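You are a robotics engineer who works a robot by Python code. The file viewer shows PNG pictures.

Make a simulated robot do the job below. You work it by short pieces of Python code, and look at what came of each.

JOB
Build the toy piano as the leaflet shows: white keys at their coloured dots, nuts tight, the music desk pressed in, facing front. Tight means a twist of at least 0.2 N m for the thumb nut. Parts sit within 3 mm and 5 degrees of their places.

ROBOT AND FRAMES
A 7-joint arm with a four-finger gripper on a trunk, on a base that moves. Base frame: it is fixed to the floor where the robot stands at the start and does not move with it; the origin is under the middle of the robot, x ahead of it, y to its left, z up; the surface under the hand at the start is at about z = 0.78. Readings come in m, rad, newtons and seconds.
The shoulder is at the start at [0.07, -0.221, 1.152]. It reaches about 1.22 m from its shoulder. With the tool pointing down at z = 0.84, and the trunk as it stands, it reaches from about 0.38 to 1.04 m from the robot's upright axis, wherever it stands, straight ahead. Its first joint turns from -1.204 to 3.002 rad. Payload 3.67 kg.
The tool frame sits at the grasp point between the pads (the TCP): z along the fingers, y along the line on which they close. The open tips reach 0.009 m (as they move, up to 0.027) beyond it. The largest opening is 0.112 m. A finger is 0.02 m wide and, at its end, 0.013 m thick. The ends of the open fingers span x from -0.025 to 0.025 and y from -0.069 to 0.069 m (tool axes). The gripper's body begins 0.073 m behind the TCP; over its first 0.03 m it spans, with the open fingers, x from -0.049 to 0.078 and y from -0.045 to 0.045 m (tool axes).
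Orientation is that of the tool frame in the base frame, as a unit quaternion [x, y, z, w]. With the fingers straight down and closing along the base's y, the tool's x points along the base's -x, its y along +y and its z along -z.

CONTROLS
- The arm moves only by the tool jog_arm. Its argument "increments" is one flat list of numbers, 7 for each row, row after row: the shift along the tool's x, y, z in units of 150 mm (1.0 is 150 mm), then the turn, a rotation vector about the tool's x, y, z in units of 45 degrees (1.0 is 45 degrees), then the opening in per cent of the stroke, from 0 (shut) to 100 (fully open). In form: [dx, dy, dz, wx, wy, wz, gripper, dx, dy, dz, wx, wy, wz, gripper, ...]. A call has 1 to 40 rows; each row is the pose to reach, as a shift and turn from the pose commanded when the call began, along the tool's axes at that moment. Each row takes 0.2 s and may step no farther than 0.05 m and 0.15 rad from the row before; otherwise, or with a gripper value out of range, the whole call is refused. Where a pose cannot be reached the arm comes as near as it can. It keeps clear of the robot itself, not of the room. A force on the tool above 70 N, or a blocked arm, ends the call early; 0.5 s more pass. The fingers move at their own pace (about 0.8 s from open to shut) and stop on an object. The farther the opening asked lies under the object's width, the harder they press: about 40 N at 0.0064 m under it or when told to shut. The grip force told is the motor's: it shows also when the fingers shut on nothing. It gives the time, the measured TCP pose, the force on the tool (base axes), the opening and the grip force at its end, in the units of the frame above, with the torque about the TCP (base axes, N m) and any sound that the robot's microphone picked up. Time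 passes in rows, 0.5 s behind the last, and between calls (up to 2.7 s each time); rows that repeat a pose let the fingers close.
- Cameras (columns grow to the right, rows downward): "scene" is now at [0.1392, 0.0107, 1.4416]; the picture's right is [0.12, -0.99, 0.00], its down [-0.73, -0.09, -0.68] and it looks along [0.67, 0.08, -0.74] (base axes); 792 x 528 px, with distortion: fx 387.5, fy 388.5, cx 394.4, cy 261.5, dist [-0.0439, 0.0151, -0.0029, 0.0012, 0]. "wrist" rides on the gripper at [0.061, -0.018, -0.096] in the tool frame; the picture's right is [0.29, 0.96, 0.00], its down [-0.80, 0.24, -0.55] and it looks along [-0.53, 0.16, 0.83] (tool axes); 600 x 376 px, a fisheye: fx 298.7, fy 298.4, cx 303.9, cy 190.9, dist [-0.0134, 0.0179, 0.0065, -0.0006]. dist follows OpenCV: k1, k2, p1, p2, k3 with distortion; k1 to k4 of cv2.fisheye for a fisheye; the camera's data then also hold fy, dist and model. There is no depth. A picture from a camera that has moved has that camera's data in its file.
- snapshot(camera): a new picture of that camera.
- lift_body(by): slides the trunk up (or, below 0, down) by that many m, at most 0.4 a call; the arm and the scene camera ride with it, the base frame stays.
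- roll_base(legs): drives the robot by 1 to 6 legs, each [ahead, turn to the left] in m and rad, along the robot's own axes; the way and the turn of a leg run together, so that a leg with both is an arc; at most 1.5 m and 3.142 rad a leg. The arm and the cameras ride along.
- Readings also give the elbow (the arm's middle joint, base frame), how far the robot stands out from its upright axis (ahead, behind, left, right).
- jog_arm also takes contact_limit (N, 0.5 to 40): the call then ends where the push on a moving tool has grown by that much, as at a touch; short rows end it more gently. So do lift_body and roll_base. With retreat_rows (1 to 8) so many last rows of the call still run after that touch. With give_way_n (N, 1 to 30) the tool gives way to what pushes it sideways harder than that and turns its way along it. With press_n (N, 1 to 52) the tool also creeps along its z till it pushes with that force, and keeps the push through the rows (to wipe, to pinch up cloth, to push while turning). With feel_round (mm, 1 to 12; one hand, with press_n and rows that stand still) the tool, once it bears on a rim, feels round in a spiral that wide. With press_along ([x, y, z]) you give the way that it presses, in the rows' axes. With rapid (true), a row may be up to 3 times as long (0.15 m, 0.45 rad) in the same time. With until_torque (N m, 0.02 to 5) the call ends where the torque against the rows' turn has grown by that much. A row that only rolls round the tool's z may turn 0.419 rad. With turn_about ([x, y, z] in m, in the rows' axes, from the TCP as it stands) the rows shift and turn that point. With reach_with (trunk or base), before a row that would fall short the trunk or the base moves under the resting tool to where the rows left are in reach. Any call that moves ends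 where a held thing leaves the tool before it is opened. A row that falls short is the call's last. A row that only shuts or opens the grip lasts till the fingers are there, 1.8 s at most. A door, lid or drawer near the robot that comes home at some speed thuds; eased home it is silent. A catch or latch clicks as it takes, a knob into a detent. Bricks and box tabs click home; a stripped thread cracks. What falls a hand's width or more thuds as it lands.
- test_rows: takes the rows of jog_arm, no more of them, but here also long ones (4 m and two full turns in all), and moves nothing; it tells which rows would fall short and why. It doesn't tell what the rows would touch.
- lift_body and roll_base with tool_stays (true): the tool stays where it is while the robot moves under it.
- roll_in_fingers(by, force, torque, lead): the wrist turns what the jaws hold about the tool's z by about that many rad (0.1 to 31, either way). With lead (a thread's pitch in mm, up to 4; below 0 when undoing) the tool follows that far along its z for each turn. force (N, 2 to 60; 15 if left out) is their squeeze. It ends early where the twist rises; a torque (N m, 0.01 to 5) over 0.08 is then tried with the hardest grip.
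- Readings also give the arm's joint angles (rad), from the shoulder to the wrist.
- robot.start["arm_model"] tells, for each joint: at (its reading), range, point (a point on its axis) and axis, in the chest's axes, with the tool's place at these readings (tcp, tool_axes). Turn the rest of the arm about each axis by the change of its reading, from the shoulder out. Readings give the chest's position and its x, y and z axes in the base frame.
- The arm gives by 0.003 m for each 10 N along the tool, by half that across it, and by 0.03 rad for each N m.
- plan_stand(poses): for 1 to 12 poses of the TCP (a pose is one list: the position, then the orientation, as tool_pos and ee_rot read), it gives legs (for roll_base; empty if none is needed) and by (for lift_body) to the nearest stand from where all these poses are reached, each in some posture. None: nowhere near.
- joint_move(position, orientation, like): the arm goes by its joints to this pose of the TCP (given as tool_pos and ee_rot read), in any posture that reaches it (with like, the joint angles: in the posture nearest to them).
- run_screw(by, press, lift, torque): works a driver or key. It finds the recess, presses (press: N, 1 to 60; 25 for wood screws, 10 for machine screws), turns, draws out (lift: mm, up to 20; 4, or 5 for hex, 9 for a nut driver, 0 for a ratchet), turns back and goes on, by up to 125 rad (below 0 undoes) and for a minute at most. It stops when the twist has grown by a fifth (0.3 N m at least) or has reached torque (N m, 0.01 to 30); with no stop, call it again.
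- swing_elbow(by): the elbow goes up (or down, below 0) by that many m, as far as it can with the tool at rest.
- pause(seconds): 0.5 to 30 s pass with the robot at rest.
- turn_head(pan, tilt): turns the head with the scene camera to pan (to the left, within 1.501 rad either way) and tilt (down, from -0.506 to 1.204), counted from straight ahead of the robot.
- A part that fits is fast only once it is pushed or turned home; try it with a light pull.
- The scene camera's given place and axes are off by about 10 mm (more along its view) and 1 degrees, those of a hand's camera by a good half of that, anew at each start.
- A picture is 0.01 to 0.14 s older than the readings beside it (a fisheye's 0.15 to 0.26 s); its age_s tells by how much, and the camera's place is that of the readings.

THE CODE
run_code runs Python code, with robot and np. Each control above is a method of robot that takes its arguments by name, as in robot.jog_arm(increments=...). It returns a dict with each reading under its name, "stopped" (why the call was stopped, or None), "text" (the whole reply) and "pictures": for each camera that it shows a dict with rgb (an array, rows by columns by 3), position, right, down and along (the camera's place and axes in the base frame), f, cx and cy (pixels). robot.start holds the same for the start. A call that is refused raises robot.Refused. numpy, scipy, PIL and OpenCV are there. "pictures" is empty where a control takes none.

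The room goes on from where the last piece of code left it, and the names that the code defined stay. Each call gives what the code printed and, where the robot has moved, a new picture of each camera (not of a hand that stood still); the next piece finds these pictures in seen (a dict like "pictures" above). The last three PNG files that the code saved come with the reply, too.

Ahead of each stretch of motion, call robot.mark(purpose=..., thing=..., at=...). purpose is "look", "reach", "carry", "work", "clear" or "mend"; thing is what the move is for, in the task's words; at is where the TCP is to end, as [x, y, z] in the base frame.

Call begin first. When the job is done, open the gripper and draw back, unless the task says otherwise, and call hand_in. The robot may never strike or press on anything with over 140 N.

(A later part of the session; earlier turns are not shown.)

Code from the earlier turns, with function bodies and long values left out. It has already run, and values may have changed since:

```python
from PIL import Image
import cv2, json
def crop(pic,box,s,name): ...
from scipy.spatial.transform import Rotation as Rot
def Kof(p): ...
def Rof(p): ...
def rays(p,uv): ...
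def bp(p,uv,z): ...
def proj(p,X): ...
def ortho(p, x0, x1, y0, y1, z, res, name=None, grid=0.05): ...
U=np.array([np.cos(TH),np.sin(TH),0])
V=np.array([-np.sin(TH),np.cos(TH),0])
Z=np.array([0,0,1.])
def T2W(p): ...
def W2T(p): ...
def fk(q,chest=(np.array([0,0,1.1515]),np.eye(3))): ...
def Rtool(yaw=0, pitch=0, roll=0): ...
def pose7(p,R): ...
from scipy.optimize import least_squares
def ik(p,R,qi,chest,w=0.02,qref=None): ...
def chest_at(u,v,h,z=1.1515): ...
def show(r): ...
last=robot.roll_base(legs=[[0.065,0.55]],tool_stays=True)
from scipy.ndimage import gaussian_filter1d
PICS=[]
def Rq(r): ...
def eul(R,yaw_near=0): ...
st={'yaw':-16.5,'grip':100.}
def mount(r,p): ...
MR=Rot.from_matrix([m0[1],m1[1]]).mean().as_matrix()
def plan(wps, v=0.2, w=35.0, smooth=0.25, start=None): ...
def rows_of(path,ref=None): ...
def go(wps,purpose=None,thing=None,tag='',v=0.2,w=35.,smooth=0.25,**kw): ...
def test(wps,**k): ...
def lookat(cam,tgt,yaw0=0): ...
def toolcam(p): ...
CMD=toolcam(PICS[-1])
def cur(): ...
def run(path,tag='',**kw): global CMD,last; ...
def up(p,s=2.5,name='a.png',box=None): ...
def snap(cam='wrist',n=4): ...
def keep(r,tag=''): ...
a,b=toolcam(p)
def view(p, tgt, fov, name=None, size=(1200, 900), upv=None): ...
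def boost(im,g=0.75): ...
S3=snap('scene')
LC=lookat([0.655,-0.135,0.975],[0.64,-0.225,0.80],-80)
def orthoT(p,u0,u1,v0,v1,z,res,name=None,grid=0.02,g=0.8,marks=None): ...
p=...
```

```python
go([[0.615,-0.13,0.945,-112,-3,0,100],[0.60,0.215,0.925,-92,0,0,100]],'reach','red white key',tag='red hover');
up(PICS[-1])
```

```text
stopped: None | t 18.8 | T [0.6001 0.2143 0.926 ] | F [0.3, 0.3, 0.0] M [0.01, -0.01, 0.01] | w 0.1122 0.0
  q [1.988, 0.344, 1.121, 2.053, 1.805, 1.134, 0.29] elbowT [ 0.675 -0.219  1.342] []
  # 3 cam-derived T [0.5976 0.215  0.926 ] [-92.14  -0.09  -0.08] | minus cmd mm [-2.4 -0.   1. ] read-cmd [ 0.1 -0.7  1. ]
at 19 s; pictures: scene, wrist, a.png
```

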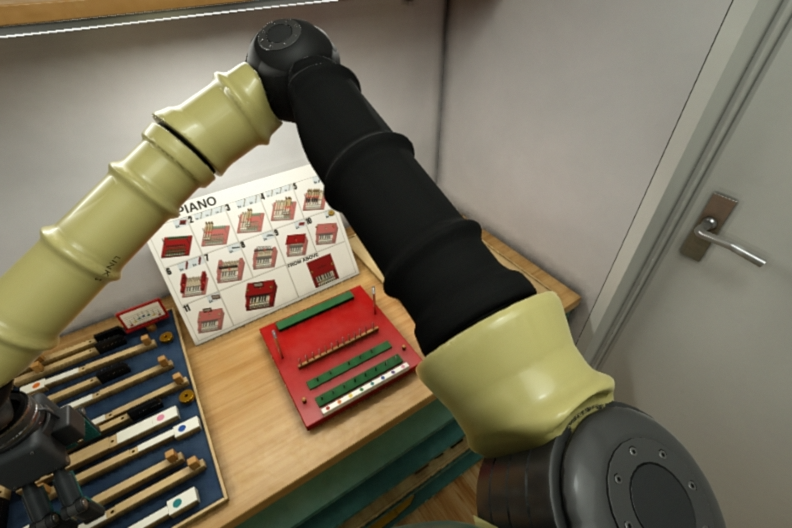

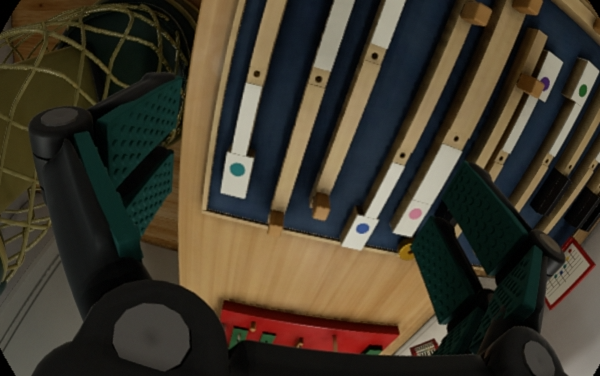

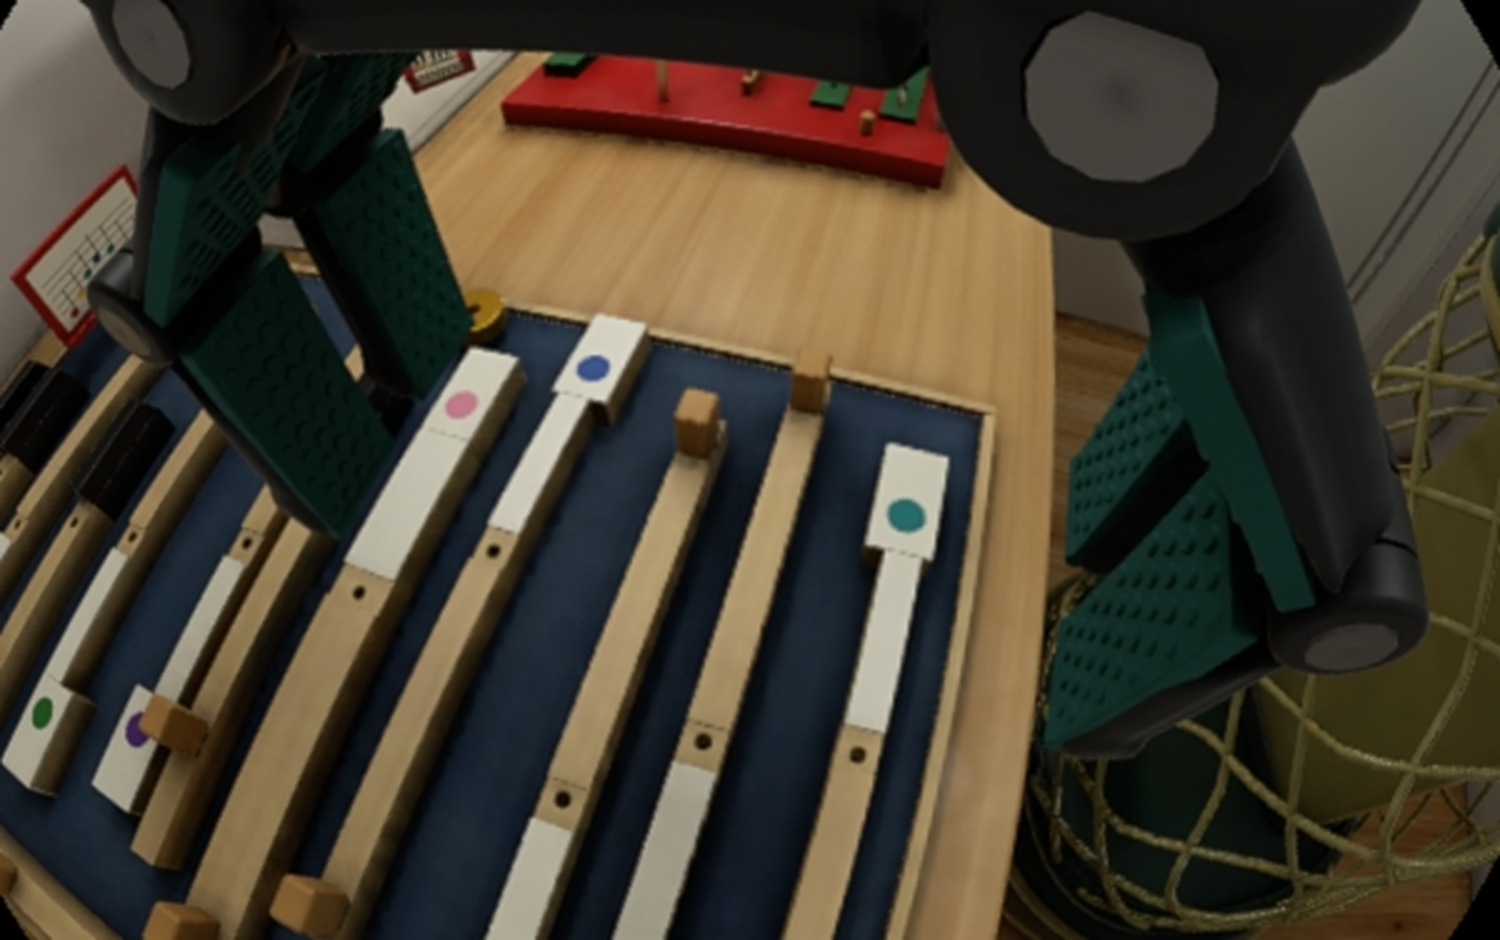

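```python
A=[];b=[]
for p in PICS:
    A.append(np.c_[np.eye(3),p['Rt']]); b.append(p['position']-p['tcp'])
    print(p['tag'],(p['position']-p['tcp']-p['Rt']@np.array([0.061,-0.018,-0.096]))*1e3, np.degrees(Rot.from_matrix(Rof(p)@MR.T@p['Rt'].T).as_rotvec()))
def blob(p,uv,z,rad,kind='dark',res=0.0001,dbg=None):
    # centroid of a round blob lying in the plane z; uv is a pixel guess; returns pixel and diameter
    c=bp(p,[uv],z)[0]
    for it in range(4):
        g=np.arange(-rad*1.7,rad*1.7+res/2,res); X,Y=np.meshgrid(g,g)
        P=c+X[...,None]*U+Y[...,None]*V; m=proj(p,P.reshape(-1,3)).astype(np.float32).reshape(len(g),len(g),2)
        im=cv2.remap(p['rgb'].astype(np.float32),m[...,0],m[...,1],cv2.INTER_LINEAR); rr=np.hypot(X,Y)
        inn=np.median(im[rr<rad*0.45],0); ring=im[(rr>rad*1.35)&(rr<rad*1.7)]; out=np.median(ring,0)
        s=((im-out)@(inn-out))/((inn-out)@(inn-out)+1e-6)
        w=np.clip((s-0.3)/0.4,0,1)*(rr<rad*1.45)
        if w.sum()<1: return None,0
        c=c+U*(w*X).sum()/w.sum()+V*(w*Y).sum()/w.sum()
    return proj(p,c)[0],2*np.sqrt(w.sum()/np.pi)*res
OBS={}
def addblob(i,name,uv,z,rad):
    q,d=blob(PICS[i],uv,z,rad); OBS[(i,name)]=q; print(i,name,q.round(2),'d mm %.1f'%(d*1e3),W2T(bp(PICS[i],[q],z)[0]))
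f=lambda x,y:(599.5-x/2.5+0.0,375.5-y/2.5)   # from the turned 2.5x picture
for n,xy in dict(h_teal=(857,754),h_red=(703,742),h_yellow=(563,799),h_blue=(493,550),h_pink=(359,592),h_purple=(247,543),h_green=(132,537)).items(): addblob(3,n,f(*xy),0.81,0.0021)
for n,xy in dict(d_teal=(906,515),d_blue=(593,368),d_pink=(461,404),d_green=(42,712)).items(): addblob(3,n,f(*xy),0.81,0.006)
for n,xy in dict(h_teal=(892,785),h_red=(874,699),h_yellow=(814,636),h_blue=(936,547),h_pink=(878,482),h_purple=(872,402),h_green=(836,328),h_b1=(907,429),h_b5=(594,467),h_b2=(823,283),h_orange=(799,244)).items(): addblob(0,n,f(*xy),0.81,0.0023)
for n,xy in dict(d_teal=(1053,773),d_red=(706,705),d_yellow=(652,621),d_pink=(1014,485),d_green=(711,327),d_orange=(688,238)).items(): addblob(0,n,f(*xy),0.81,0.006)
def tri(obs):
    A=np.zeros((3,3)); b=np.zeros(3)
    for p,uv in obs:
        d=rays(p,[uv])[0]; M=np.eye(3)-np.outer(d,d); A+=M; b+=M@p['position']
    X=np.linalg.solve(A,b); return X,[ (proj(p,X)[0]-uv).round(1) for p,uv in obs]
for (i,n) in list(OBS):
    if i==3 and (0,n) in OBS:
        X,e=tri([(PICS[j],OBS[(j,n)]) for j in(0,3)]); print(n,W2T(X),e)
```

```text
after base [-0.4557  1.5871  0.0083] [-0.0059  0.0843 -0.0521]
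leafA [-1.052   1.4747  0.5148] [ 0.0374  0.184  -0.0029]
baseA [-1.889   1.6873  0.8202] [-0.1357 -0.0938  0.0087]
red hover [-2.1857  1.2181 -0.0822] [-0.1242 -0.1618  0.0702]
3 h_teal [256.41  73.4 ] d mm 4.6 [0.5604 0.23   0.81  ]
3 h_red [318.15  78.76] d mm 4.7 [0.604  0.2366 0.81  ]
3 h_yellow [374.29  55.72] d mm 4.6 [0.6375 0.2646 0.81  ]
3 h_blue [402.04 154.97] d mm 4.2 [0.6874 0.196  0.81  ]
3 h_pink [455.82 138.33] d mm 4.2 [0.7284 0.2248 0.81  ]
3 h_purple [500.63 158.19] d mm 4.0 [0.7861 0.2228 0.81  ]
3 h_green [546.46 160.7 ] d mm 4.0 [0.8489 0.2397 0.81  ]
3 d_teal [236.93 169.2 ] d mm 12.9 [0.5593 0.1484 0.81  ]
3 d_blue [362.15 228.12] d mm 12.8 [0.6825 0.1144 0.81  ]
3 d_pink [415.02 213.49] d mm 13.1 [0.7267 0.1431 0.81  ]
3 d_green [582.54  90.24] d mm 12.8 [0.849  0.3219 0.81  ]
0 h_teal [242.2   61.07] d mm 4.3 [0.5499 0.2283 0.81  ]
0 h_red [249.69  95.68] d mm 4.2 [0.5935 0.2345 0.81  ]
0 h_yellow [273.66 120.73] d mm 4.3 [0.6272 0.2623 0.81  ]
0 h_blue [224.65 156.65] d mm 4.2 [0.6762 0.1931 0.81  ]
0 h_pink [248.03 182.25] d mm 4.3 [0.7172 0.2213 0.81  ]
0 h_purple [250.51 214.38] d mm 4.3 [0.7742 0.2188 0.81  ]
0 h_green [264.94 244.33] d mm 4.5 [0.8365 0.2354 0.81  ]
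0 h_b1 [236.32 203.55] d mm 4.1 [0.754  0.1995 0.81  ]
0 h_b5 [361.8  188.35] d mm 4.2 [0.7286 0.3818 0.81  ]
0 h_b2 [269.87 262.25] d mm 4.2 [0.8797 0.2401 0.81  ]
0 h_orange [279.63 277.72] d mm 5.0 [0.9216 0.2544 0.81  ]
0 d_teal [177.9   66.15] d mm 12.7 [0.5485 0.1467 0.81  ]
0 d_red [317.23  93.34] d mm 12.7 [0.5923 0.316  0.81  ]
0 d_yellow [338.58 126.9 ] d mm 12.3 [0.636  0.3435 0.81  ]
0 d_pink [193.67 181.48] d mm 12.7 [0.7147 0.1401 0.81  ]
0 d_green [314.84 244.34] d mm 11.9 [0.8366 0.3167 0.81  ]
0 d_orange [324.24 280.5 ] d mm 11.5 [0.9305 0.3359 0.81  ]
h_teal [0.5559 0.2202 0.7678] [array([ 0.3, -0.1]), array([-0.1,  0.4])]
h_red [0.6104 0.2236 0.7466] [array([ 0.5, -0.1]), array([-0.2,  0.8])]
h_yellow [0.6555 0.2574 0.7358] [array([1.9, 0.7]), array([-2. ,  2.3])]
h_blue [0.7155 0.1716 0.7426] [array([-0.3,  2.9]), array([-3.7, -2.3])]
h_pink [0.6414 0.2522 0.9346] [array([3.9, 1.4]), array([-7.4,  7.3])]
h_purple [0.7235 0.2366 0.8751] [array([2.4, 0.2]), array([-2.3,  3.8])]
h_green [0.7926 0.2457 0.8553] [array([ 1.4, -0.2]), array([-0.9,  2.3])]
d_teal [0.5545 0.1301 0.7764] [array([-1.2,  1.1]), array([-0.8, -2.2])]
d_pink [0.7273 0.1362 0.7997] [array([1.3, 3.5]), array([-5.5, -0.9])]
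d_green [0.8002 0.3142 0.8485] [array([-0.3,  0.2]), array([-0.1, -0.8])]
at 19 s; pictures: none, as the robot has not moved
```

```python
def zoom(p,box,s,name=None,g=0.6,marks=None,step=10):
    x0,y0,x1,y1=box
    X,Y=np.meshgrid(x0+np.arange(int((x1-x0)*s))/s,y0+np.arange(int((y1-y0)*s))/s)
    im=np.ascontiguousarray(boost(cv2.remap(p['rgb'],X.astype(np.float32),Y.astype(np.float32),cv2.INTER_CUBIC),g))
    if step:
      for x in range(int(np.ceil(x0/step)*step),x1,step):
        cv2.putText(im,str(x),(int((x-x0)*s)-12,12),0,0.4,(255,255,0),1)
        for y in range(int(np.ceil(y0/step)*step),y1,step): cv2.circle(im,(int((x-x0)*s),int((y-y0)*s)),1,(255,255,0),-1)
      for y in range(int(np.ceil(y0/step)*step),y1,step): cv2.putText(im,str(y),(0,int((y-y0)*s)+4),0,0.4,(255,255,0),1)
    if marks is not None:
        for m in marks: cv2.circle(im,(int(round((m[0]-x0)*s)),int(round((m[1]-y0)*s))),3,(255,0,255),1)
    if name: Image.fromarray(im).save(name)
    return im
pt=dict(PICS[1]); pt.update(position=np.array([0.061,-0.018,-0.096]),right=MR[:,0],down=MR[:,1],along=MR[:,2])
C=np.array([[x,y,0.009] for y in(0.056,-0.056) for x in(0.025,0.005,-0.005,-0.025)]); mk=proj(pt,C); print(mk)
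zoom(PICS[1],(400,150,550,335),7,'a.png',0.5,mk); zoom(PICS[1],(80,60,200,250),7,'b.png',0.5,mk);zoom(PICS[0],(400,150,550,335),7,'c.png',0.5,mk);
```

```text
[[444.6189 164.1796]
 [423.7701 200.5987]
 [413.7538 217.1395]
 [394.9128 246.776 ]
 [179.3658  88.3067]
 [173.9732 135.1349]
 [172.2499 156.3089]
 [170.2751 193.9752]]
at 19 s; pictures: a.png, b.png, c.png
```

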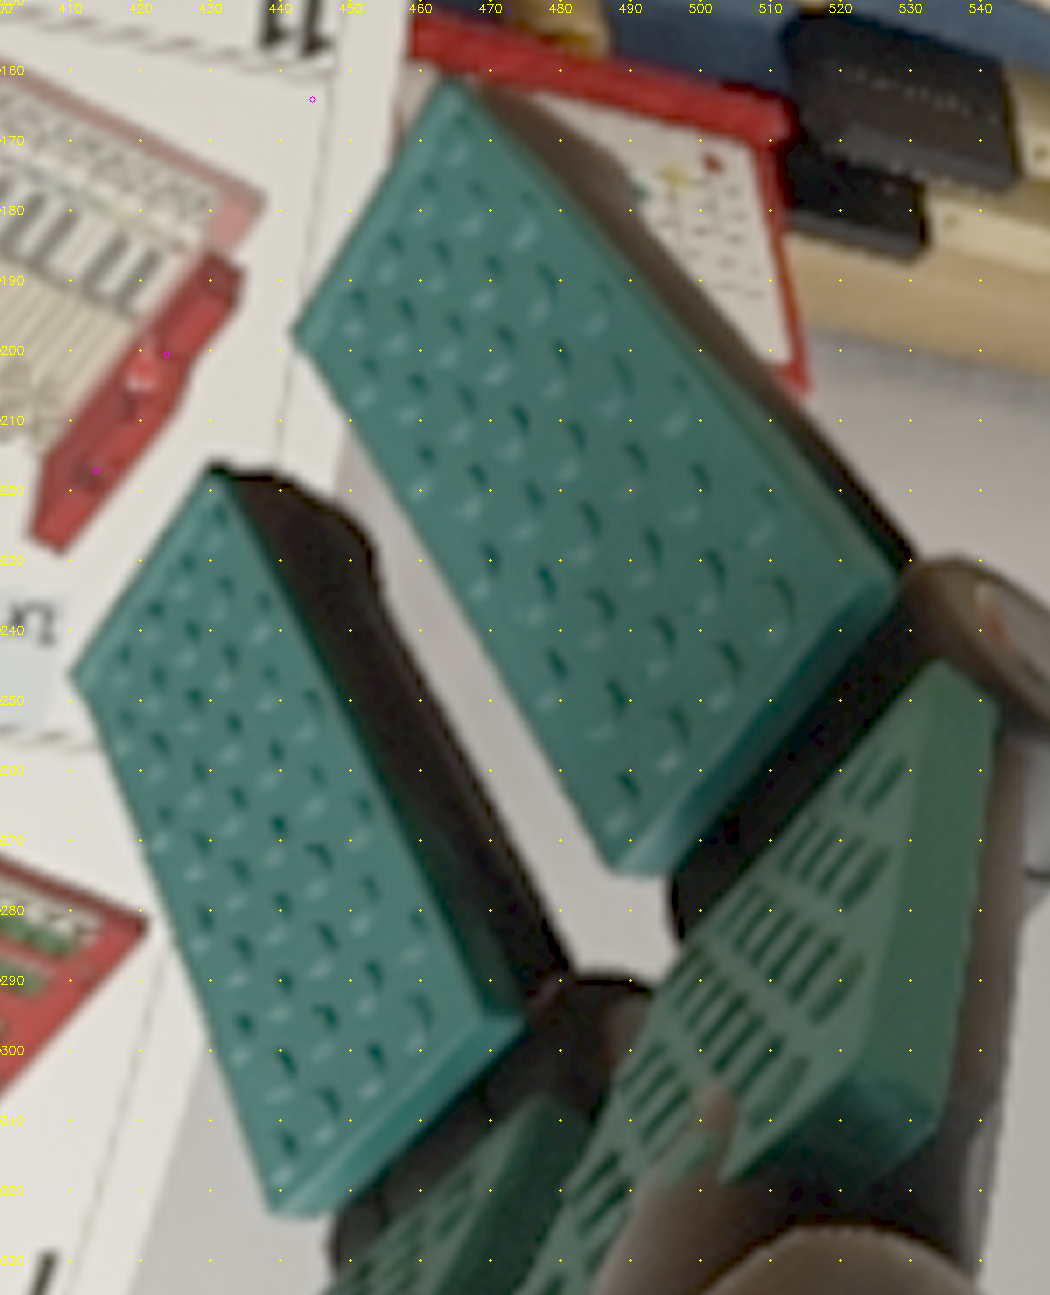

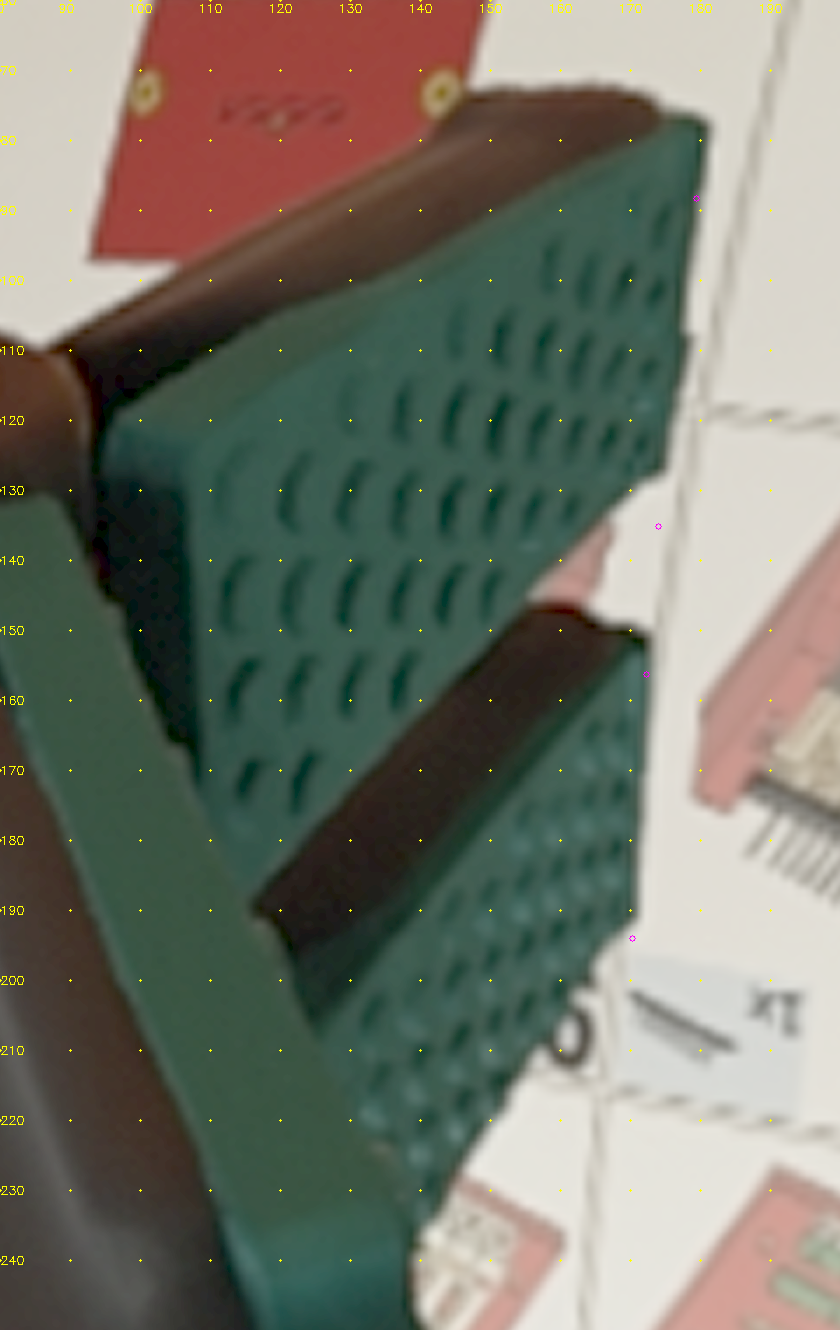

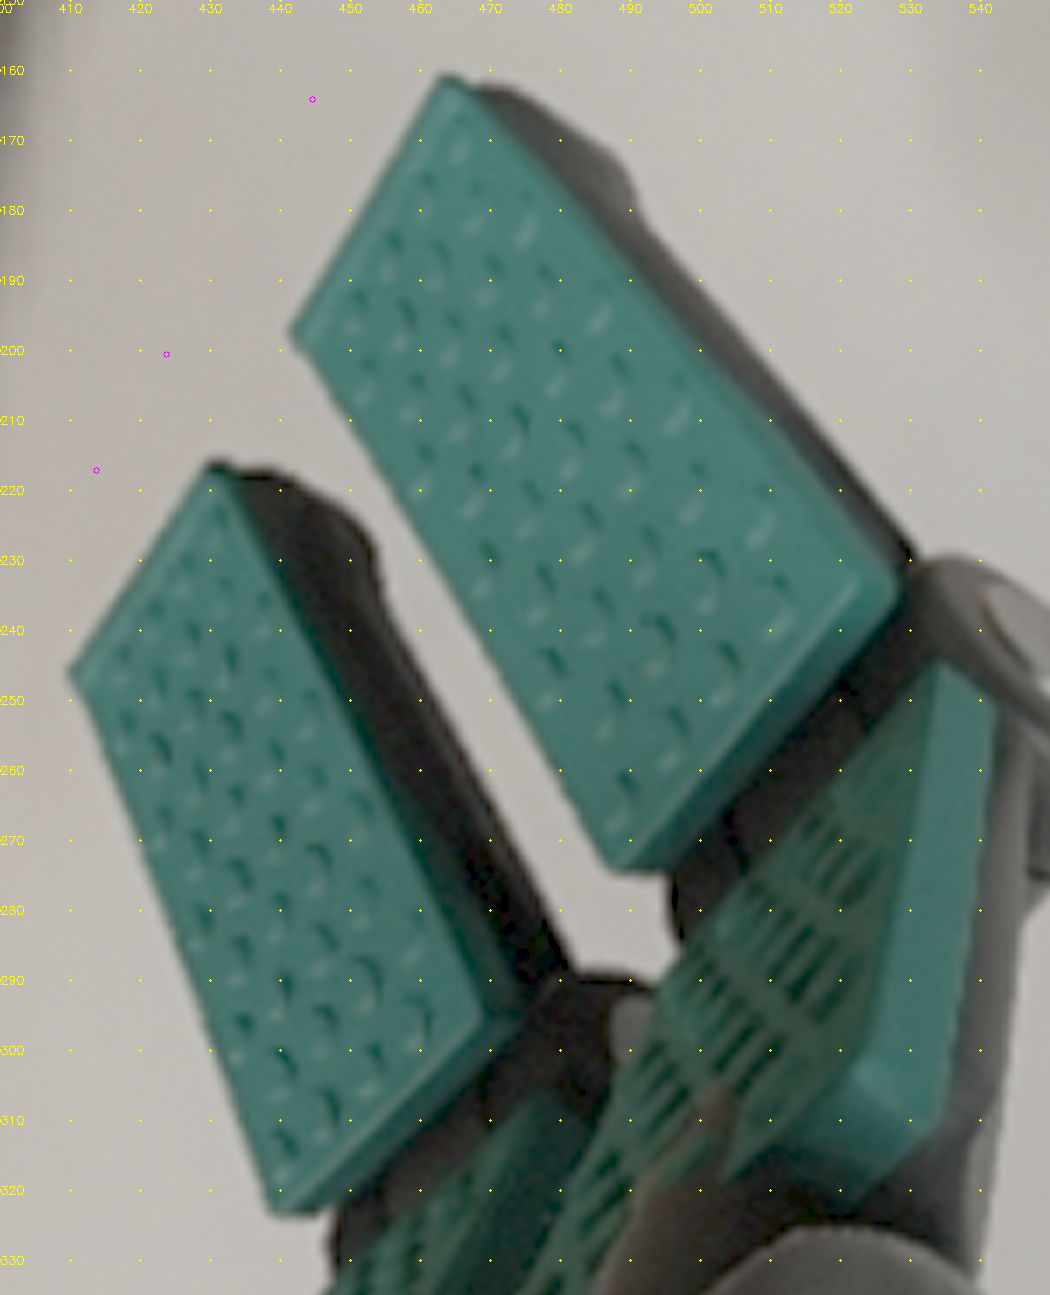

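```python
def fitmount():
    A=np.vstack([np.c_[np.eye(3),p['Rt']] for p in PICS]+[np.c_[np.zeros((3,3)),np.eye(3)]*1.5]); b=np.r_[np.concatenate([p['position']-p['tcp'] for p in PICS]),np.array([0.061,-0.018,-0.096])*1.5]
    x=np.linalg.lstsq(A,b,rcond=None)[0]; print('b',x[:3]*1e3,'m',x[3:]*1e3,'res',((A@x-b)*1e3).round(1).reshape(-1,3).std(0)); return x
x=fitmount(); MT=np.array([0.0613,-0.018,-0.0963])
MR=Rot.from_matrix([p['Rt'].T@Rof(p) for p in PICS]).mean().as_matrix()
def campic(p,pos,R):
    q=dict(p); q.update(position=pos,right=R[:,0],down=R[:,1],along=R[:,2]); return q
PADS=[((1,0,0),(463.2,160.5)),((1,1,0),(441.3,197.3)),((1,2,0),(429.8,215.8)),((1,3,0),(409.5,246.0)),((1,0,1),(523.0,231.5)),((1,1,1),(486.5,273.5)),((1,2,1),(469,295)),((1,3,1),(438.3,322.5)),((-1,0,0),(181.3,77.5)),((-1,1,0),(174.8,127.3)),((-1,2,0),(172.8,151)),((-1,3,0),(171,191)),((-1,0,1),(107,125))]
def padres(m,g):
    q=campic(PICS[0],MT+m[:3],Rot.from_rotvec(m[3:6]).as_matrix()@MR)
    a,b,w,L,tl,zt=g; xs=[a,b,-b,-a]
    X=np.array([[xs[k[1]],k[0]*(w+tl*k[2]),zt-L*k[2]] for k,uv in PADS])
    return (proj(q,X)-np.array([uv for k,uv in PADS])).ravel()
g0=np.array([0.025,0.005,0.0561,0.038,0,0.009]); gs=np.array([4e-4,4e-4,3e-4,1e-2,1e-3,4e-4])
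s=least_squares(lambda x:np.r_[padres(x[:6],x[6:])/0.7,(x[6:]-g0)/gs,x[:3]/0.006,x[3:6]/0.012],np.r_[np.zeros(6),g0],x_scale=1e-3)
print(s.x[:3]*1e3,np.degrees(s.x[3:6]),s.x[6:]*1e3,padres(s.x[:6],s.x[6:]).round(1))
MC=s.x[:6].copy(); GP=s.x[6:].copy()
def cal(p,m=None,d=None):
    m=MC if m is None else m
    t,R=toolcam(p)
    if d is None: d=p.get('d',np.zeros(6))
    t=t+d[:3]; R=Rot.from_rotvec(d[3:]).as_matrix()@R
    return campic(p,t+R@(MT+m[:3]),R@Rot.from_rotvec(m[3:6]).as_matrix()@MR)
for (i,n) in list(OBS):
    if i==3 and (0,n) in OBS:
        X,e=tri([(cal(PICS[j]),OBS[(j,n)]) for j in(0,3)]); print(n,W2T(X),e)
```

```text
b [-1.3943  1.7782  0.3093] m [ 60.7101 -18.3014 -95.9776] res [0.4427 0.228  0.3521]
[-6.2476 -3.3236  7.429 ] [-0.288  -0.5272  0.1057] [24.7203  5.2996 56.1909 44.1446  1.2646  8.967 ] [ 0.1 -0.3  0.  -0.  -0.  -0.1  0.2 -0.2 -0.6  0.2  0.3  0.8 -0.3 -1.2  0.3  0.9 -0.4 -0.1  0.2 -0.2  0.2  0.6 -0.1  0.1  0.2 -0.3]
h_teal [0.558  0.2237 0.8065] [array([-0.8,  0.2]), array([ 0.1, -1.3])]
h_red [0.6007 0.2302 0.8083] [array([-0.6,  0.1]), array([ 0.1, -1. ])]
h_yellow [0.6335 0.2576 0.8092] [array([-0.6, -0.2]), array([ 0.6, -0.9])]
h_blue [0.6812 0.1905 0.8108] [array([-0.,  0.]), array([-0., -0.])]
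h_pink [0.7295 0.2152 0.7985] [array([-0.1, -0.1]), array([ 0.1, -0.1])]
h_purple [0.7851 0.2136 0.8023] [array([0.2, 0. ]), array([-0.2,  0.2])]
h_green [0.8474 0.2306 0.8033] [array([ 0.3, -0. ]), array([-0.2,  0.4])]
d_teal [0.5565 0.1439 0.8082] [array([-0.5,  0.5]), array([-0.4, -1. ])]
d_pink [0.7207 0.1374 0.8086] [array([0.1, 0.2]), array([-0.3, -0.1])]
d_green [0.8471 0.3126 0.8036] [array([ 0.4, -0.3]), array([0.1, 0.9])]
at 19 s; pictures: none, as the robot has not moved
```

```python
def sample(p,P):
    uv=proj(p,P.reshape(-1,3)).astype(np.float32).reshape(P.shape[0],P.shape[1],2)
    return cv2.remap(p['rgb'].astype(np.float32),uv[...,0],uv[...,1],cv2.INTER_CUBIC)
def edge(p,A,B,nrm,rng=0.003,n=12,sign=0,ch=None,res=0.00005,w=0.002):
    # find the strongest edge near the 3D segment A-B (table frame) along nrm; returns 3D points (table frame) and strengths
    A=np.array(A,float);B=np.array(B,float);nrm=np.array(nrm,float); e=(B-A)/np.linalg.norm(B-A)
    g=np.arange(-rng-0.001,rng+0.001,res); out=[]; S=[]
    for t in np.linspace(0,1,n):
        c=A+(B-A)*t; P=c+np.linspace(-w,w,9)[:,None,None]*e+g[None,:,None]*nrm
        im=sample(p,T2W(P)).mean(0); pr=im.mean(1) if ch is None else im@np.array(ch,float)
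        d=gaussian_filter1d(pr,0.0003/res,order=1)/res*1e-3; d=np.abs(d) if sign==0 else d*sign
        d[np.abs(g)>rng]=-1e9; k=d.argmax(); out.append(c+g[k]*nrm); S.append(d[k])
    return np.array(out),np.array(S)
def keyaxis(p,h,ang,z,s0,s1,wd=0.0135,rng=0.0025,pr=True):
    # ang: direction (deg, table frame) from the key's front to its back
    for it in range(2):
        e=np.array([np.cos(np.radians(ang)),np.sin(np.radians(ang)),0]); nl=np.array([-e[1],e[0],0]); H=np.r_[h[:2],z]
        fits=[]
        for sg in(1,-1):
            P,S=edge(p,H+e*s0+sg*nl*wd/2,H+e*s1+sg*nl*wd/2,sg*nl,rng,14,-1)
            s=(P-H)@e; t=(P-H)@nl
            r=least_squares(lambda x:(x[0]+x[1]*s-t)*1e3,[np.median(t),0],loss='soft_l1',f_scale=0.15); fits.append((r.x,np.median(np.abs(r.fun)),np.median(S)))
        da=np.degrees((fits[0][0][1]+fits[1][0][1])/2); ang=ang+da
    if pr: print(' ang %.2f'%ang,'edges at hole mm',[(round(f[0][0]*1e3,2),round(np.degrees(f[0][1]),2),round(f[1],2),round(f[2])) for f in fits])
    return ang,fits[0][0][0],fits[1][0][0]
c3=cal(PICS[3]); c0=cal(PICS[0])
for n,a in(('red',-91),('yellow',-91),('teal',89)):
    for c,i in((c3,3),(c0,0)):
        h=W2T(bp(c,[OBS[(i,'h_'+n)]],0.807)[0]); print(n,i,h); keyaxis(c,h,a,0.807,-0.03 if n!='teal' else -0.06,0.09 if (n!='teal' or i==0) else 0.04)
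orthoT(c3,0.52,0.88,0.04,0.36,0.807,0.0003,'a.png',0.02);
```

```text
red 3 [0.601  0.2292 0.807 ]
 ang -91.55 edges at hole mm [(np.float64(6.62), np.float64(0.04), np.float64(0.02), 79), (np.float64(-6.47), np.float64(-0.06), np.float64(0.06), 66)]
red 0 [0.601  0.2307 0.807 ]
 ang -92.05 edges at hole mm [(np.float64(7.05), np.float64(-0.01), np.float64(0.3), 60), (np.float64(-6.19), np.float64(0.04), np.float64(0.24), 49)]
yellow 3 [0.6338 0.2567 0.807 ]
 ang -91.85 edges at hole mm [(np.float64(6.77), np.float64(0.02), np.float64(0.04), 74), (np.float64(-6.13), np.float64(-0.01), np.float64(0.04), 63)]
yellow 0 [0.6345 0.2581 0.807 ]
 ang -92.53 edges at hole mm [(np.float64(6.93), np.float64(0.27), np.float64(0.22), 50), (np.float64(-5.92), np.float64(-0.28), np.float64(0.12), 50)]
teal 3 [0.5581 0.2229 0.807 ]
 ang 88.03 edges at hole mm [(np.float64(6.27), np.float64(-0.03), np.float64(0.04), 91), (np.float64(-6.2), np.float64(0.05), np.float64(0.07), 72)]
teal 0 [0.5577 0.2248 0.807 ]
 ang 87.41 edges at hole mm [(np.float64(6.22), np.float64(-0.07), np.float64(0.28), 53), (np.float64(-6.48), np.float64(-0.08), np.float64(0.13), 58)]
at 19 s; pictures: a.png
```

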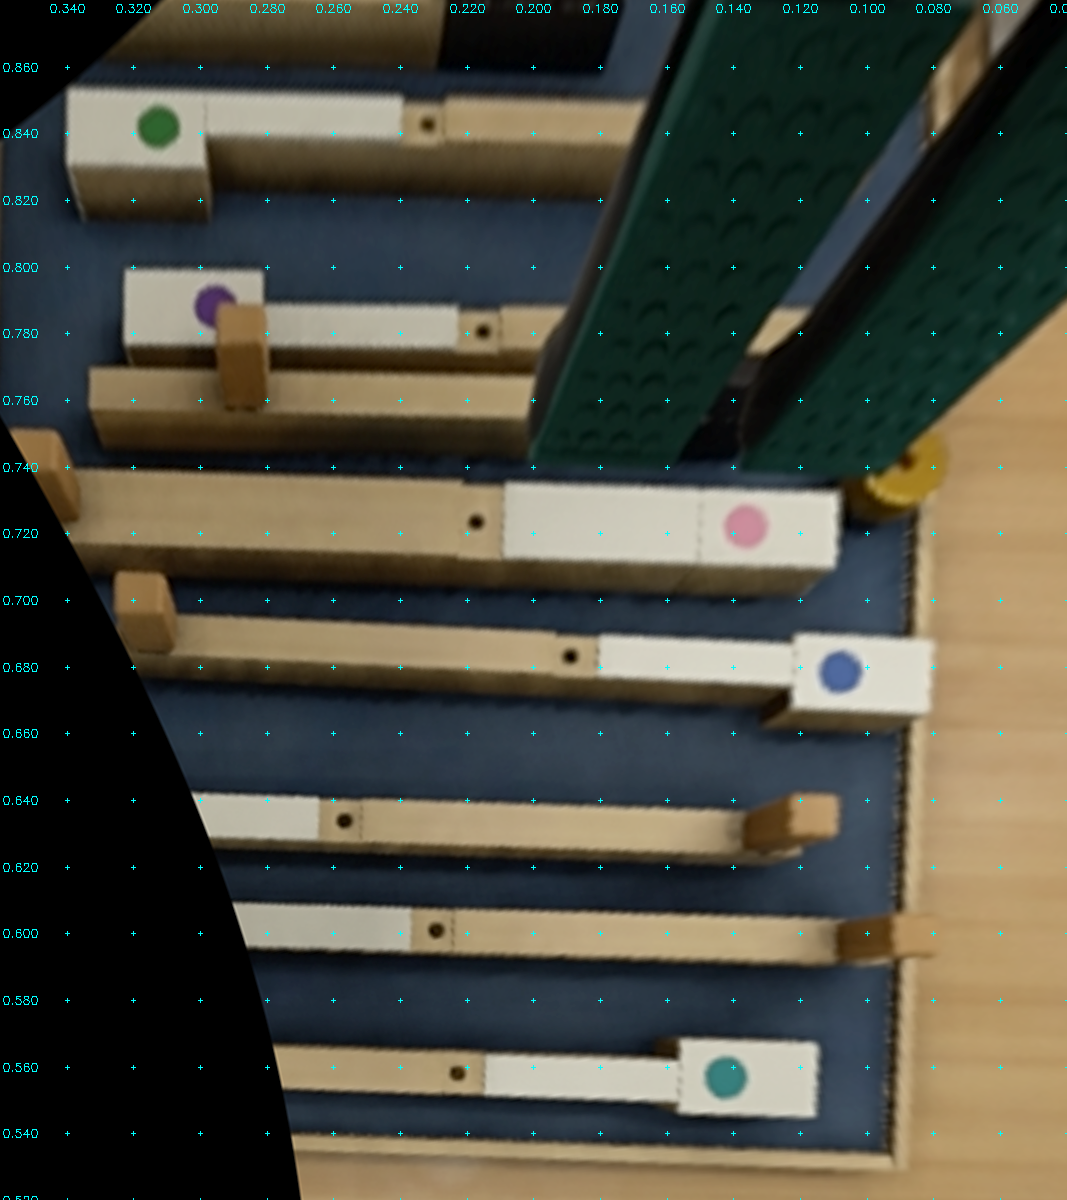

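```python
def tool(p):
    t,R=toolcam(p); d=p.get('d',np.zeros(6)); return t+d[:3],Rot.from_rotvec(d[3:]).as_matrix()@R
def rebase(p=None):
    global CMD
    p=PICS[-1] if p is None else p
    CMD=tool(p); st['yaw']=eul(CMD[1],st['yaw'])[0]
def ev(a): return np.array([np.cos(np.radians(a)),np.sin(np.radians(a)),0])
G=lambda mm: mm/112.2*100
rebase()
t=np.array([0.601,0.2293,0])+0.042*ev(-91.6)
go([[t[0],t[1],0.845,-91.6,0,0,G(22)]],'reach','red white key',tag='red pre',v=0.08)
up(PICS[-1])
```

```text
stopped: None | t 20.6 | T [0.6008 0.1871 0.8449] | F [0.1, 0.6, 0.6] M [0.03, 0.01, 0.0] | w 0.0218 0.0
  q [1.913, 0.356, 1.021, 2.082, 1.669, 1.051, 0.325] elbowT [ 0.685 -0.227  1.3  ] []
  # 4 cam-derived T [0.6002 0.1871 0.845 ] [-91.74  -0.05   0.21] | minus cmd mm [ 0.4 -0.2 -0. ] read-cmd [ 0.9 -0.2 -0.1]
at 21 s; pictures: scene, wrist, a.png
```

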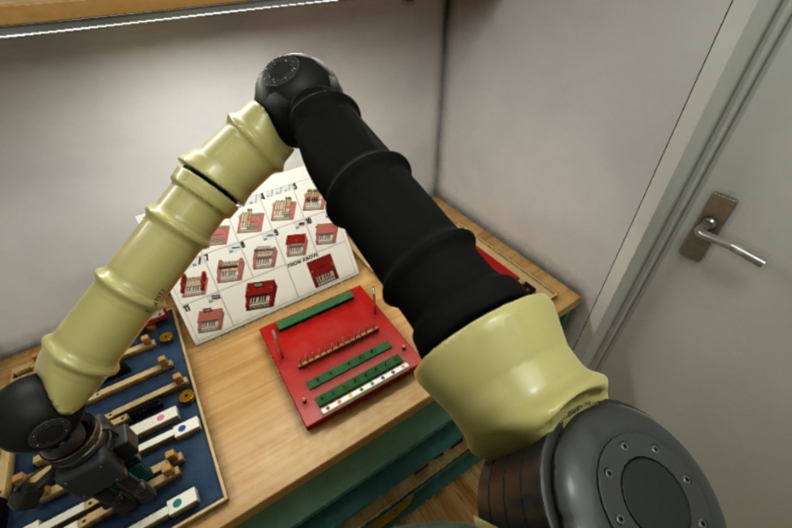

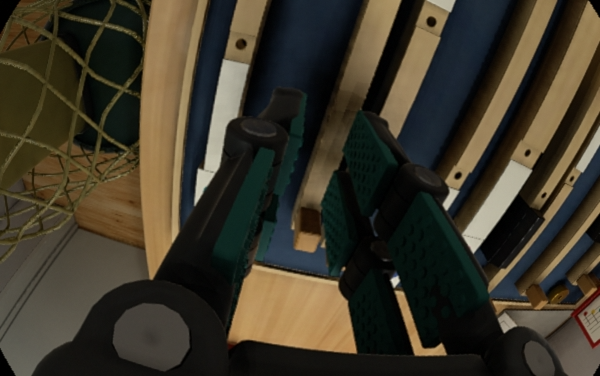

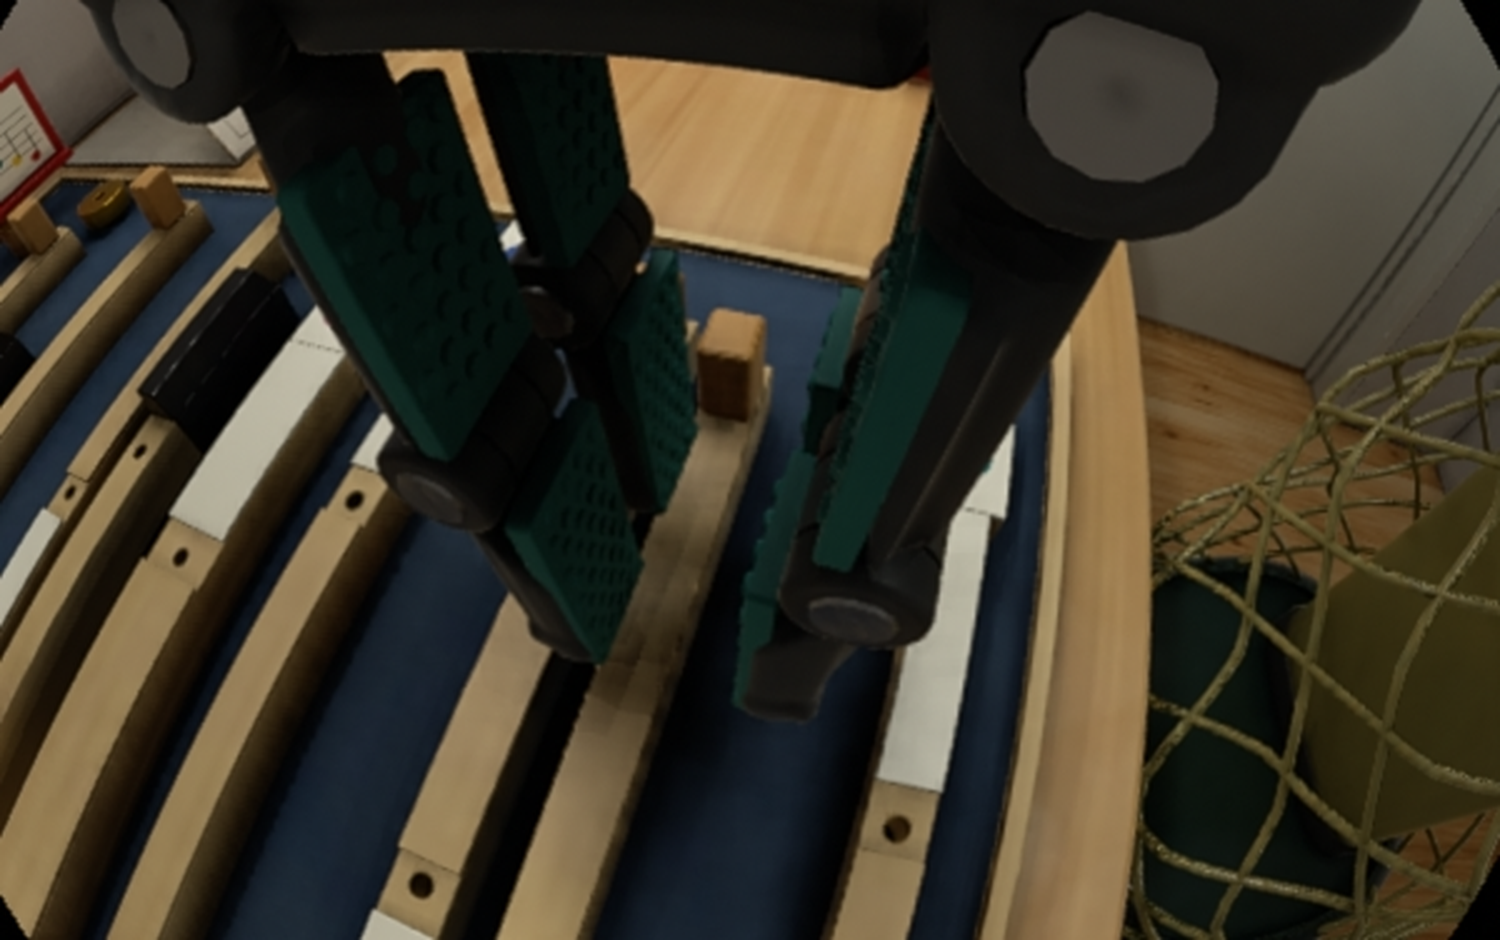

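```python
c4=cal(PICS[4])
a=orthoT(c3,0.52,0.74,0.06,0.30,0.807,0.0003,None,0.02); b=orthoT(c4,0.52,0.74,0.06,0.30,0.807,0.0003,None,0.02)
Image.fromarray(np.hstack([a,b])).save('a.png')
crop(snap('scene'),(0,380,240,528),5,'b.png')
print(proj(c4,T2W([[0.601,0.2292,0.807],[0.6338,0.2567,0.807],[0.5581,0.2229,0.807]])))
```

```text
[[342.3079  57.0547]
 [432.6047  24.3832]
 [239.2185  47.1121]]
at 21 s; pictures: a.png, b.png
```

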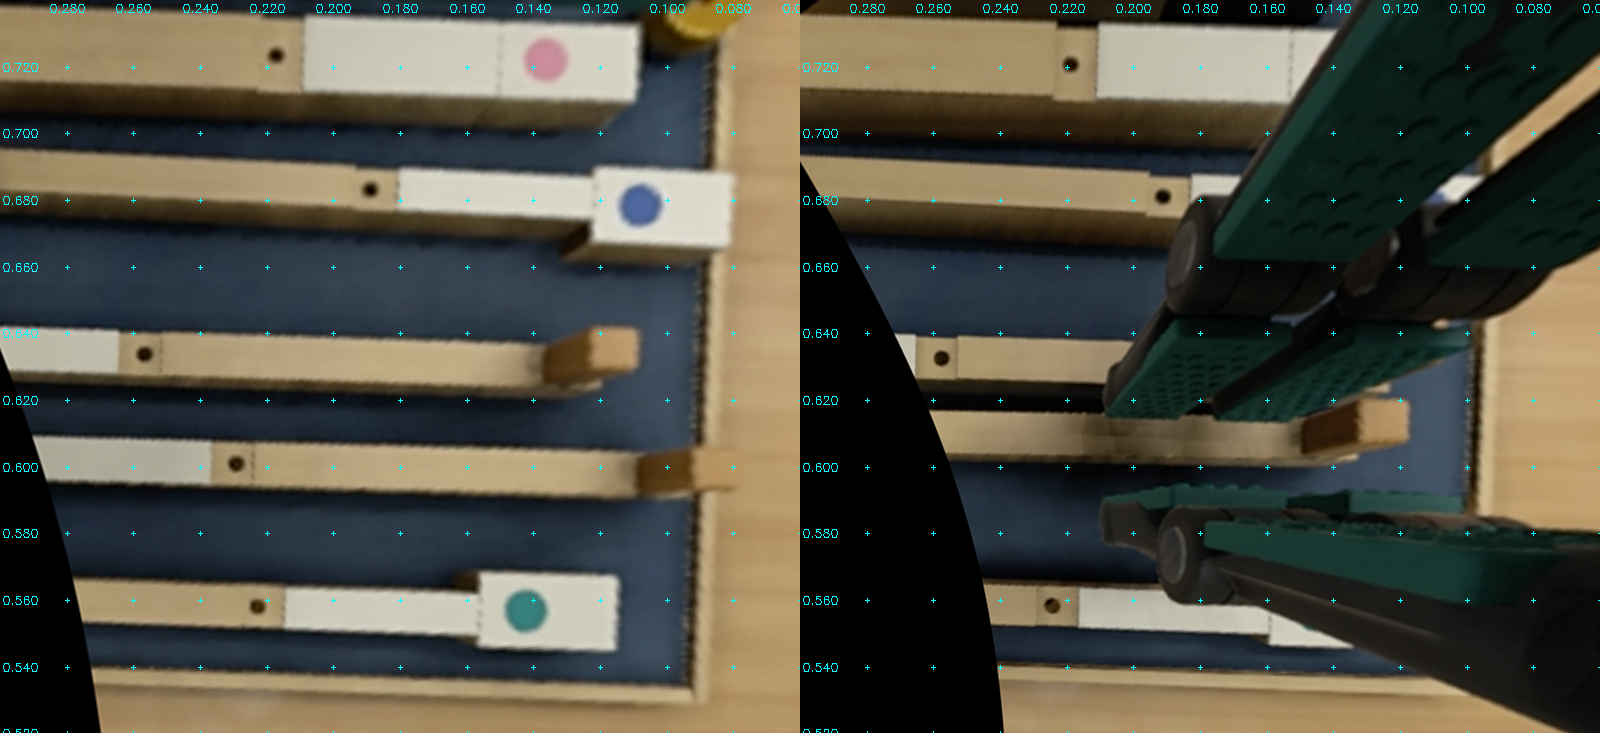

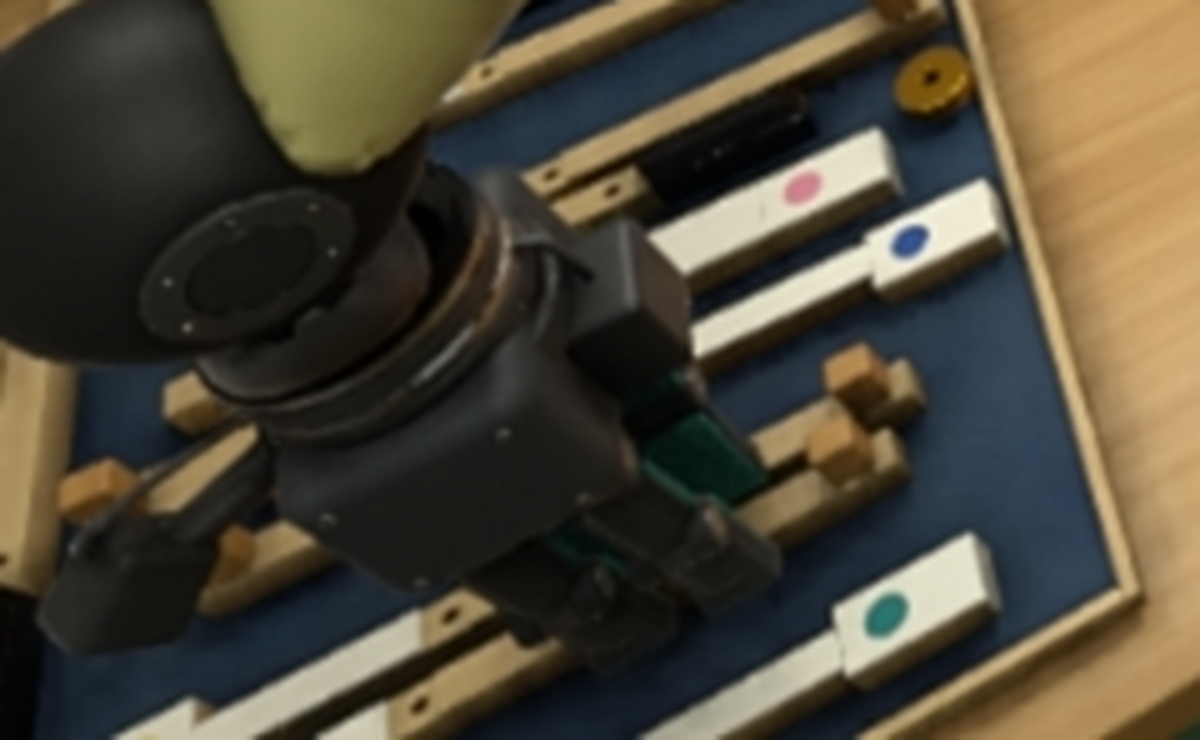

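```python
def addb(i,name,X,rad,pr=True):
    c=cal(PICS[i]); q,d=blob(c,proj(c,T2W(X))[0],X[2],rad); OBS[(i,name)]=q
    if pr: print(i,name,q.round(2),'d mm %.1f'%(d*1e3),W2T(bp(c,[q],X[2])[0]))
for n,X in dict(h_teal=(0.558,0.2243),h_yellow=(0.6327,0.2575),h_blue=(0.681,0.191),h_pink=(0.7207,0.2187)).items(): addb(4,n,X+(0.807,),0.0022)
addblob(4,'h_b1',f(139,451),0.81,0.002); addblob(4,'h_purple',f(69,492),0.81,0.002)
ZG=lambda n:'kt' if n.startswith('h_') else ('kd' if n.startswith('d_') else None)
PTS={}; ZZ={'kt':0.807,'kd':0.808}
def BA(pr=True,sp=0.0005,sr=0.0015):
    global MC,GP
    names=sorted({n for i,n in OBS}); vi=sorted({i for i,n in OBS}); zn=sorted(ZZ)
    names=[n for n in names if sum((i,n) in OBS for i in vi)>=2]
    X0=[]
    for n in names:
        ob=[(cal(PICS[i]),OBS[(i,n)]) for i in vi if (i,n) in OBS]
        X0.append(bp(ob[-1][0],[ob[-1][1]],ZZ[ZG(n)])[0] if ZG(n) else tri(ob)[0])
    x0=np.r_[MC,GP,[ZZ[k] for k in zn],np.concatenate([PICS[i].get('d',np.zeros(6)) for i in vi]),np.ravel(X0)]
    o1=12+len(zn); o2=o1+6*len(vi)
    idx={i:[k for k,n in enumerate(names) if (i,n) in OBS] for i in vi}; uvs={i:np.array([OBS[(i,names[k])] for k in idx[i]]) for i in vi}
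    zi=[(k,zn.index(ZG(n))) for k,n in enumerate(names) if ZG(n)]
    def fun(x,parts=False):
        X=x[o2:].reshape(-1,3); D=x[o1:o2].reshape(-1,6); rs=[]
        for j,i in enumerate(vi):
            rs.append((proj(cal(PICS[i],x[:6],D[j]),X[idx[i]])-uvs[i]).ravel() if idx[i] else np.zeros(0))
        if parts: return rs
        return np.r_[np.concatenate(rs)/0.25,padres(x[:6],x[6:12])/1.0,(x[6:12]-g0)/gs,x[:3]/0.008,x[3:6]/0.012,(D[:,:3]/sp).ravel(),(D[:,3:]/sr).ravel(),[(X[k,2]-x[12+j])/0.0001 for k,j in zi]]
    s=least_squares(fun,x0,x_scale=1e-3,loss='soft_l1',f_scale=2,max_nfev=25); x=s.x
    MC=x[:6].copy(); GP=x[6:12].copy()
    for j,k in enumerate(zn): ZZ[k]=x[12+j]
    for j,i in enumerate(vi): PICS[i]['d']=x[o1+6*j:o1+6*j+6].copy()
    for k,n in enumerate(names): PTS[n]=W2T(x[o2+3*k:o2+3*k+3])
    sd=np.sqrt(np.diag(np.linalg.pinv(s.jac.T@s.jac)))
    if pr:
        print('mount',(MC[:3]*1e3).round(2),np.degrees(MC[3:]).round(2),'sd',(sd[:3]*1e3).round(2),np.degrees(sd[3:6]).round(2),'pad',(GP*1e3).round(1),{k:round(v,4) for k,v in ZZ.items()},(sd[12:o1]*1e3).round(1))
        for i,r in zip(vi,fun(x,True)): print(' view',i,PICS[i]['tag'],'n',len(r)//2,'rms %.2f'%np.sqrt(np.mean(r**2)) if len(r) else '', (W2T(PICS[i]['d'][:3])*1e3).round(1),np.degrees(W2T(PICS[i]['d'][3:])).round(2))
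BA(); print(PTS)
c4=cal(PICS[4])
orthoT(c4,0.57,0.66,0.09,0.28,ZZ['kt'],0.00015,'a.png',0.01,0.6);
zoom(PICS[4],(250,70,400,280),5,'b.png',0.5);
```

```text
4 h_teal [240.73  43.77] d mm 4.8 [0.5584 0.2245 0.807 ]
4 h_yellow [430.91  21.45] d mm 4.7 [0.6326 0.2576 0.807 ]
4 h_blue [457.65 175.26] d mm 4.5 [0.6811 0.1913 0.807 ]
4 h_pink [527.2  152.51] d mm 4.4 [0.7207 0.219  0.807 ]
4 h_b1 [543.37 195.  ] d mm 4.1 [0.7657 0.2044 0.81  ]
4 h_purple [571.38 178.48] d mm 4.0 [0.7849 0.2239 0.81  ]
mount [-6.74 -2.66  7.13] [-0.05 -0.24  0.23] sd [0.4  0.4  0.67] [0.13 0.12 0.13] pad [24.6  5.2 56.1 44.3  1.   9. ] {'kt': np.float64(0.8029), 'kd': np.float64(0.8044)} [1.6 1.3]
 view 0 after base n 11 rms 0.13 [0.1 0.1 0.1] [ 0.01 -0.02  0.41]
 view 3 red hover n 10 rms 0.05 [ 0.1  0.5 -0.5] [ 0.02  0.02 -0.09]
 view 4 red pre n 6 rms 0.08 [-0.1 -0.7  0.4] [ 0.    0.01 -0.08]
{'d_green': array([0.8439, 0.313 , 0.8044]), 'd_pink': array([0.7223, 0.1363, 0.8044]), 'd_teal': array([0.5561, 0.1425, 0.8044]), 'h_b1': array([0.7632, 0.1953, 0.8029]), 'h_blue': array([0.6842, 0.1887, 0.8029]), 'h_green': array([0.8457, 0.2314, 0.8029]), 'h_pink': array([0.7252, 0.2171, 0.8029]), 'h_purple': array([0.7828, 0.2148, 0.8029]), 'h_red': array([0.6011, 0.2297, 0.8029]), 'h_teal': array([0.5575, 0.2233, 0.8029]), 'h_yellow': array([0.6346, 0.2575, 0.8029])}
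at 21 s; pictures: a.png, b.png
```

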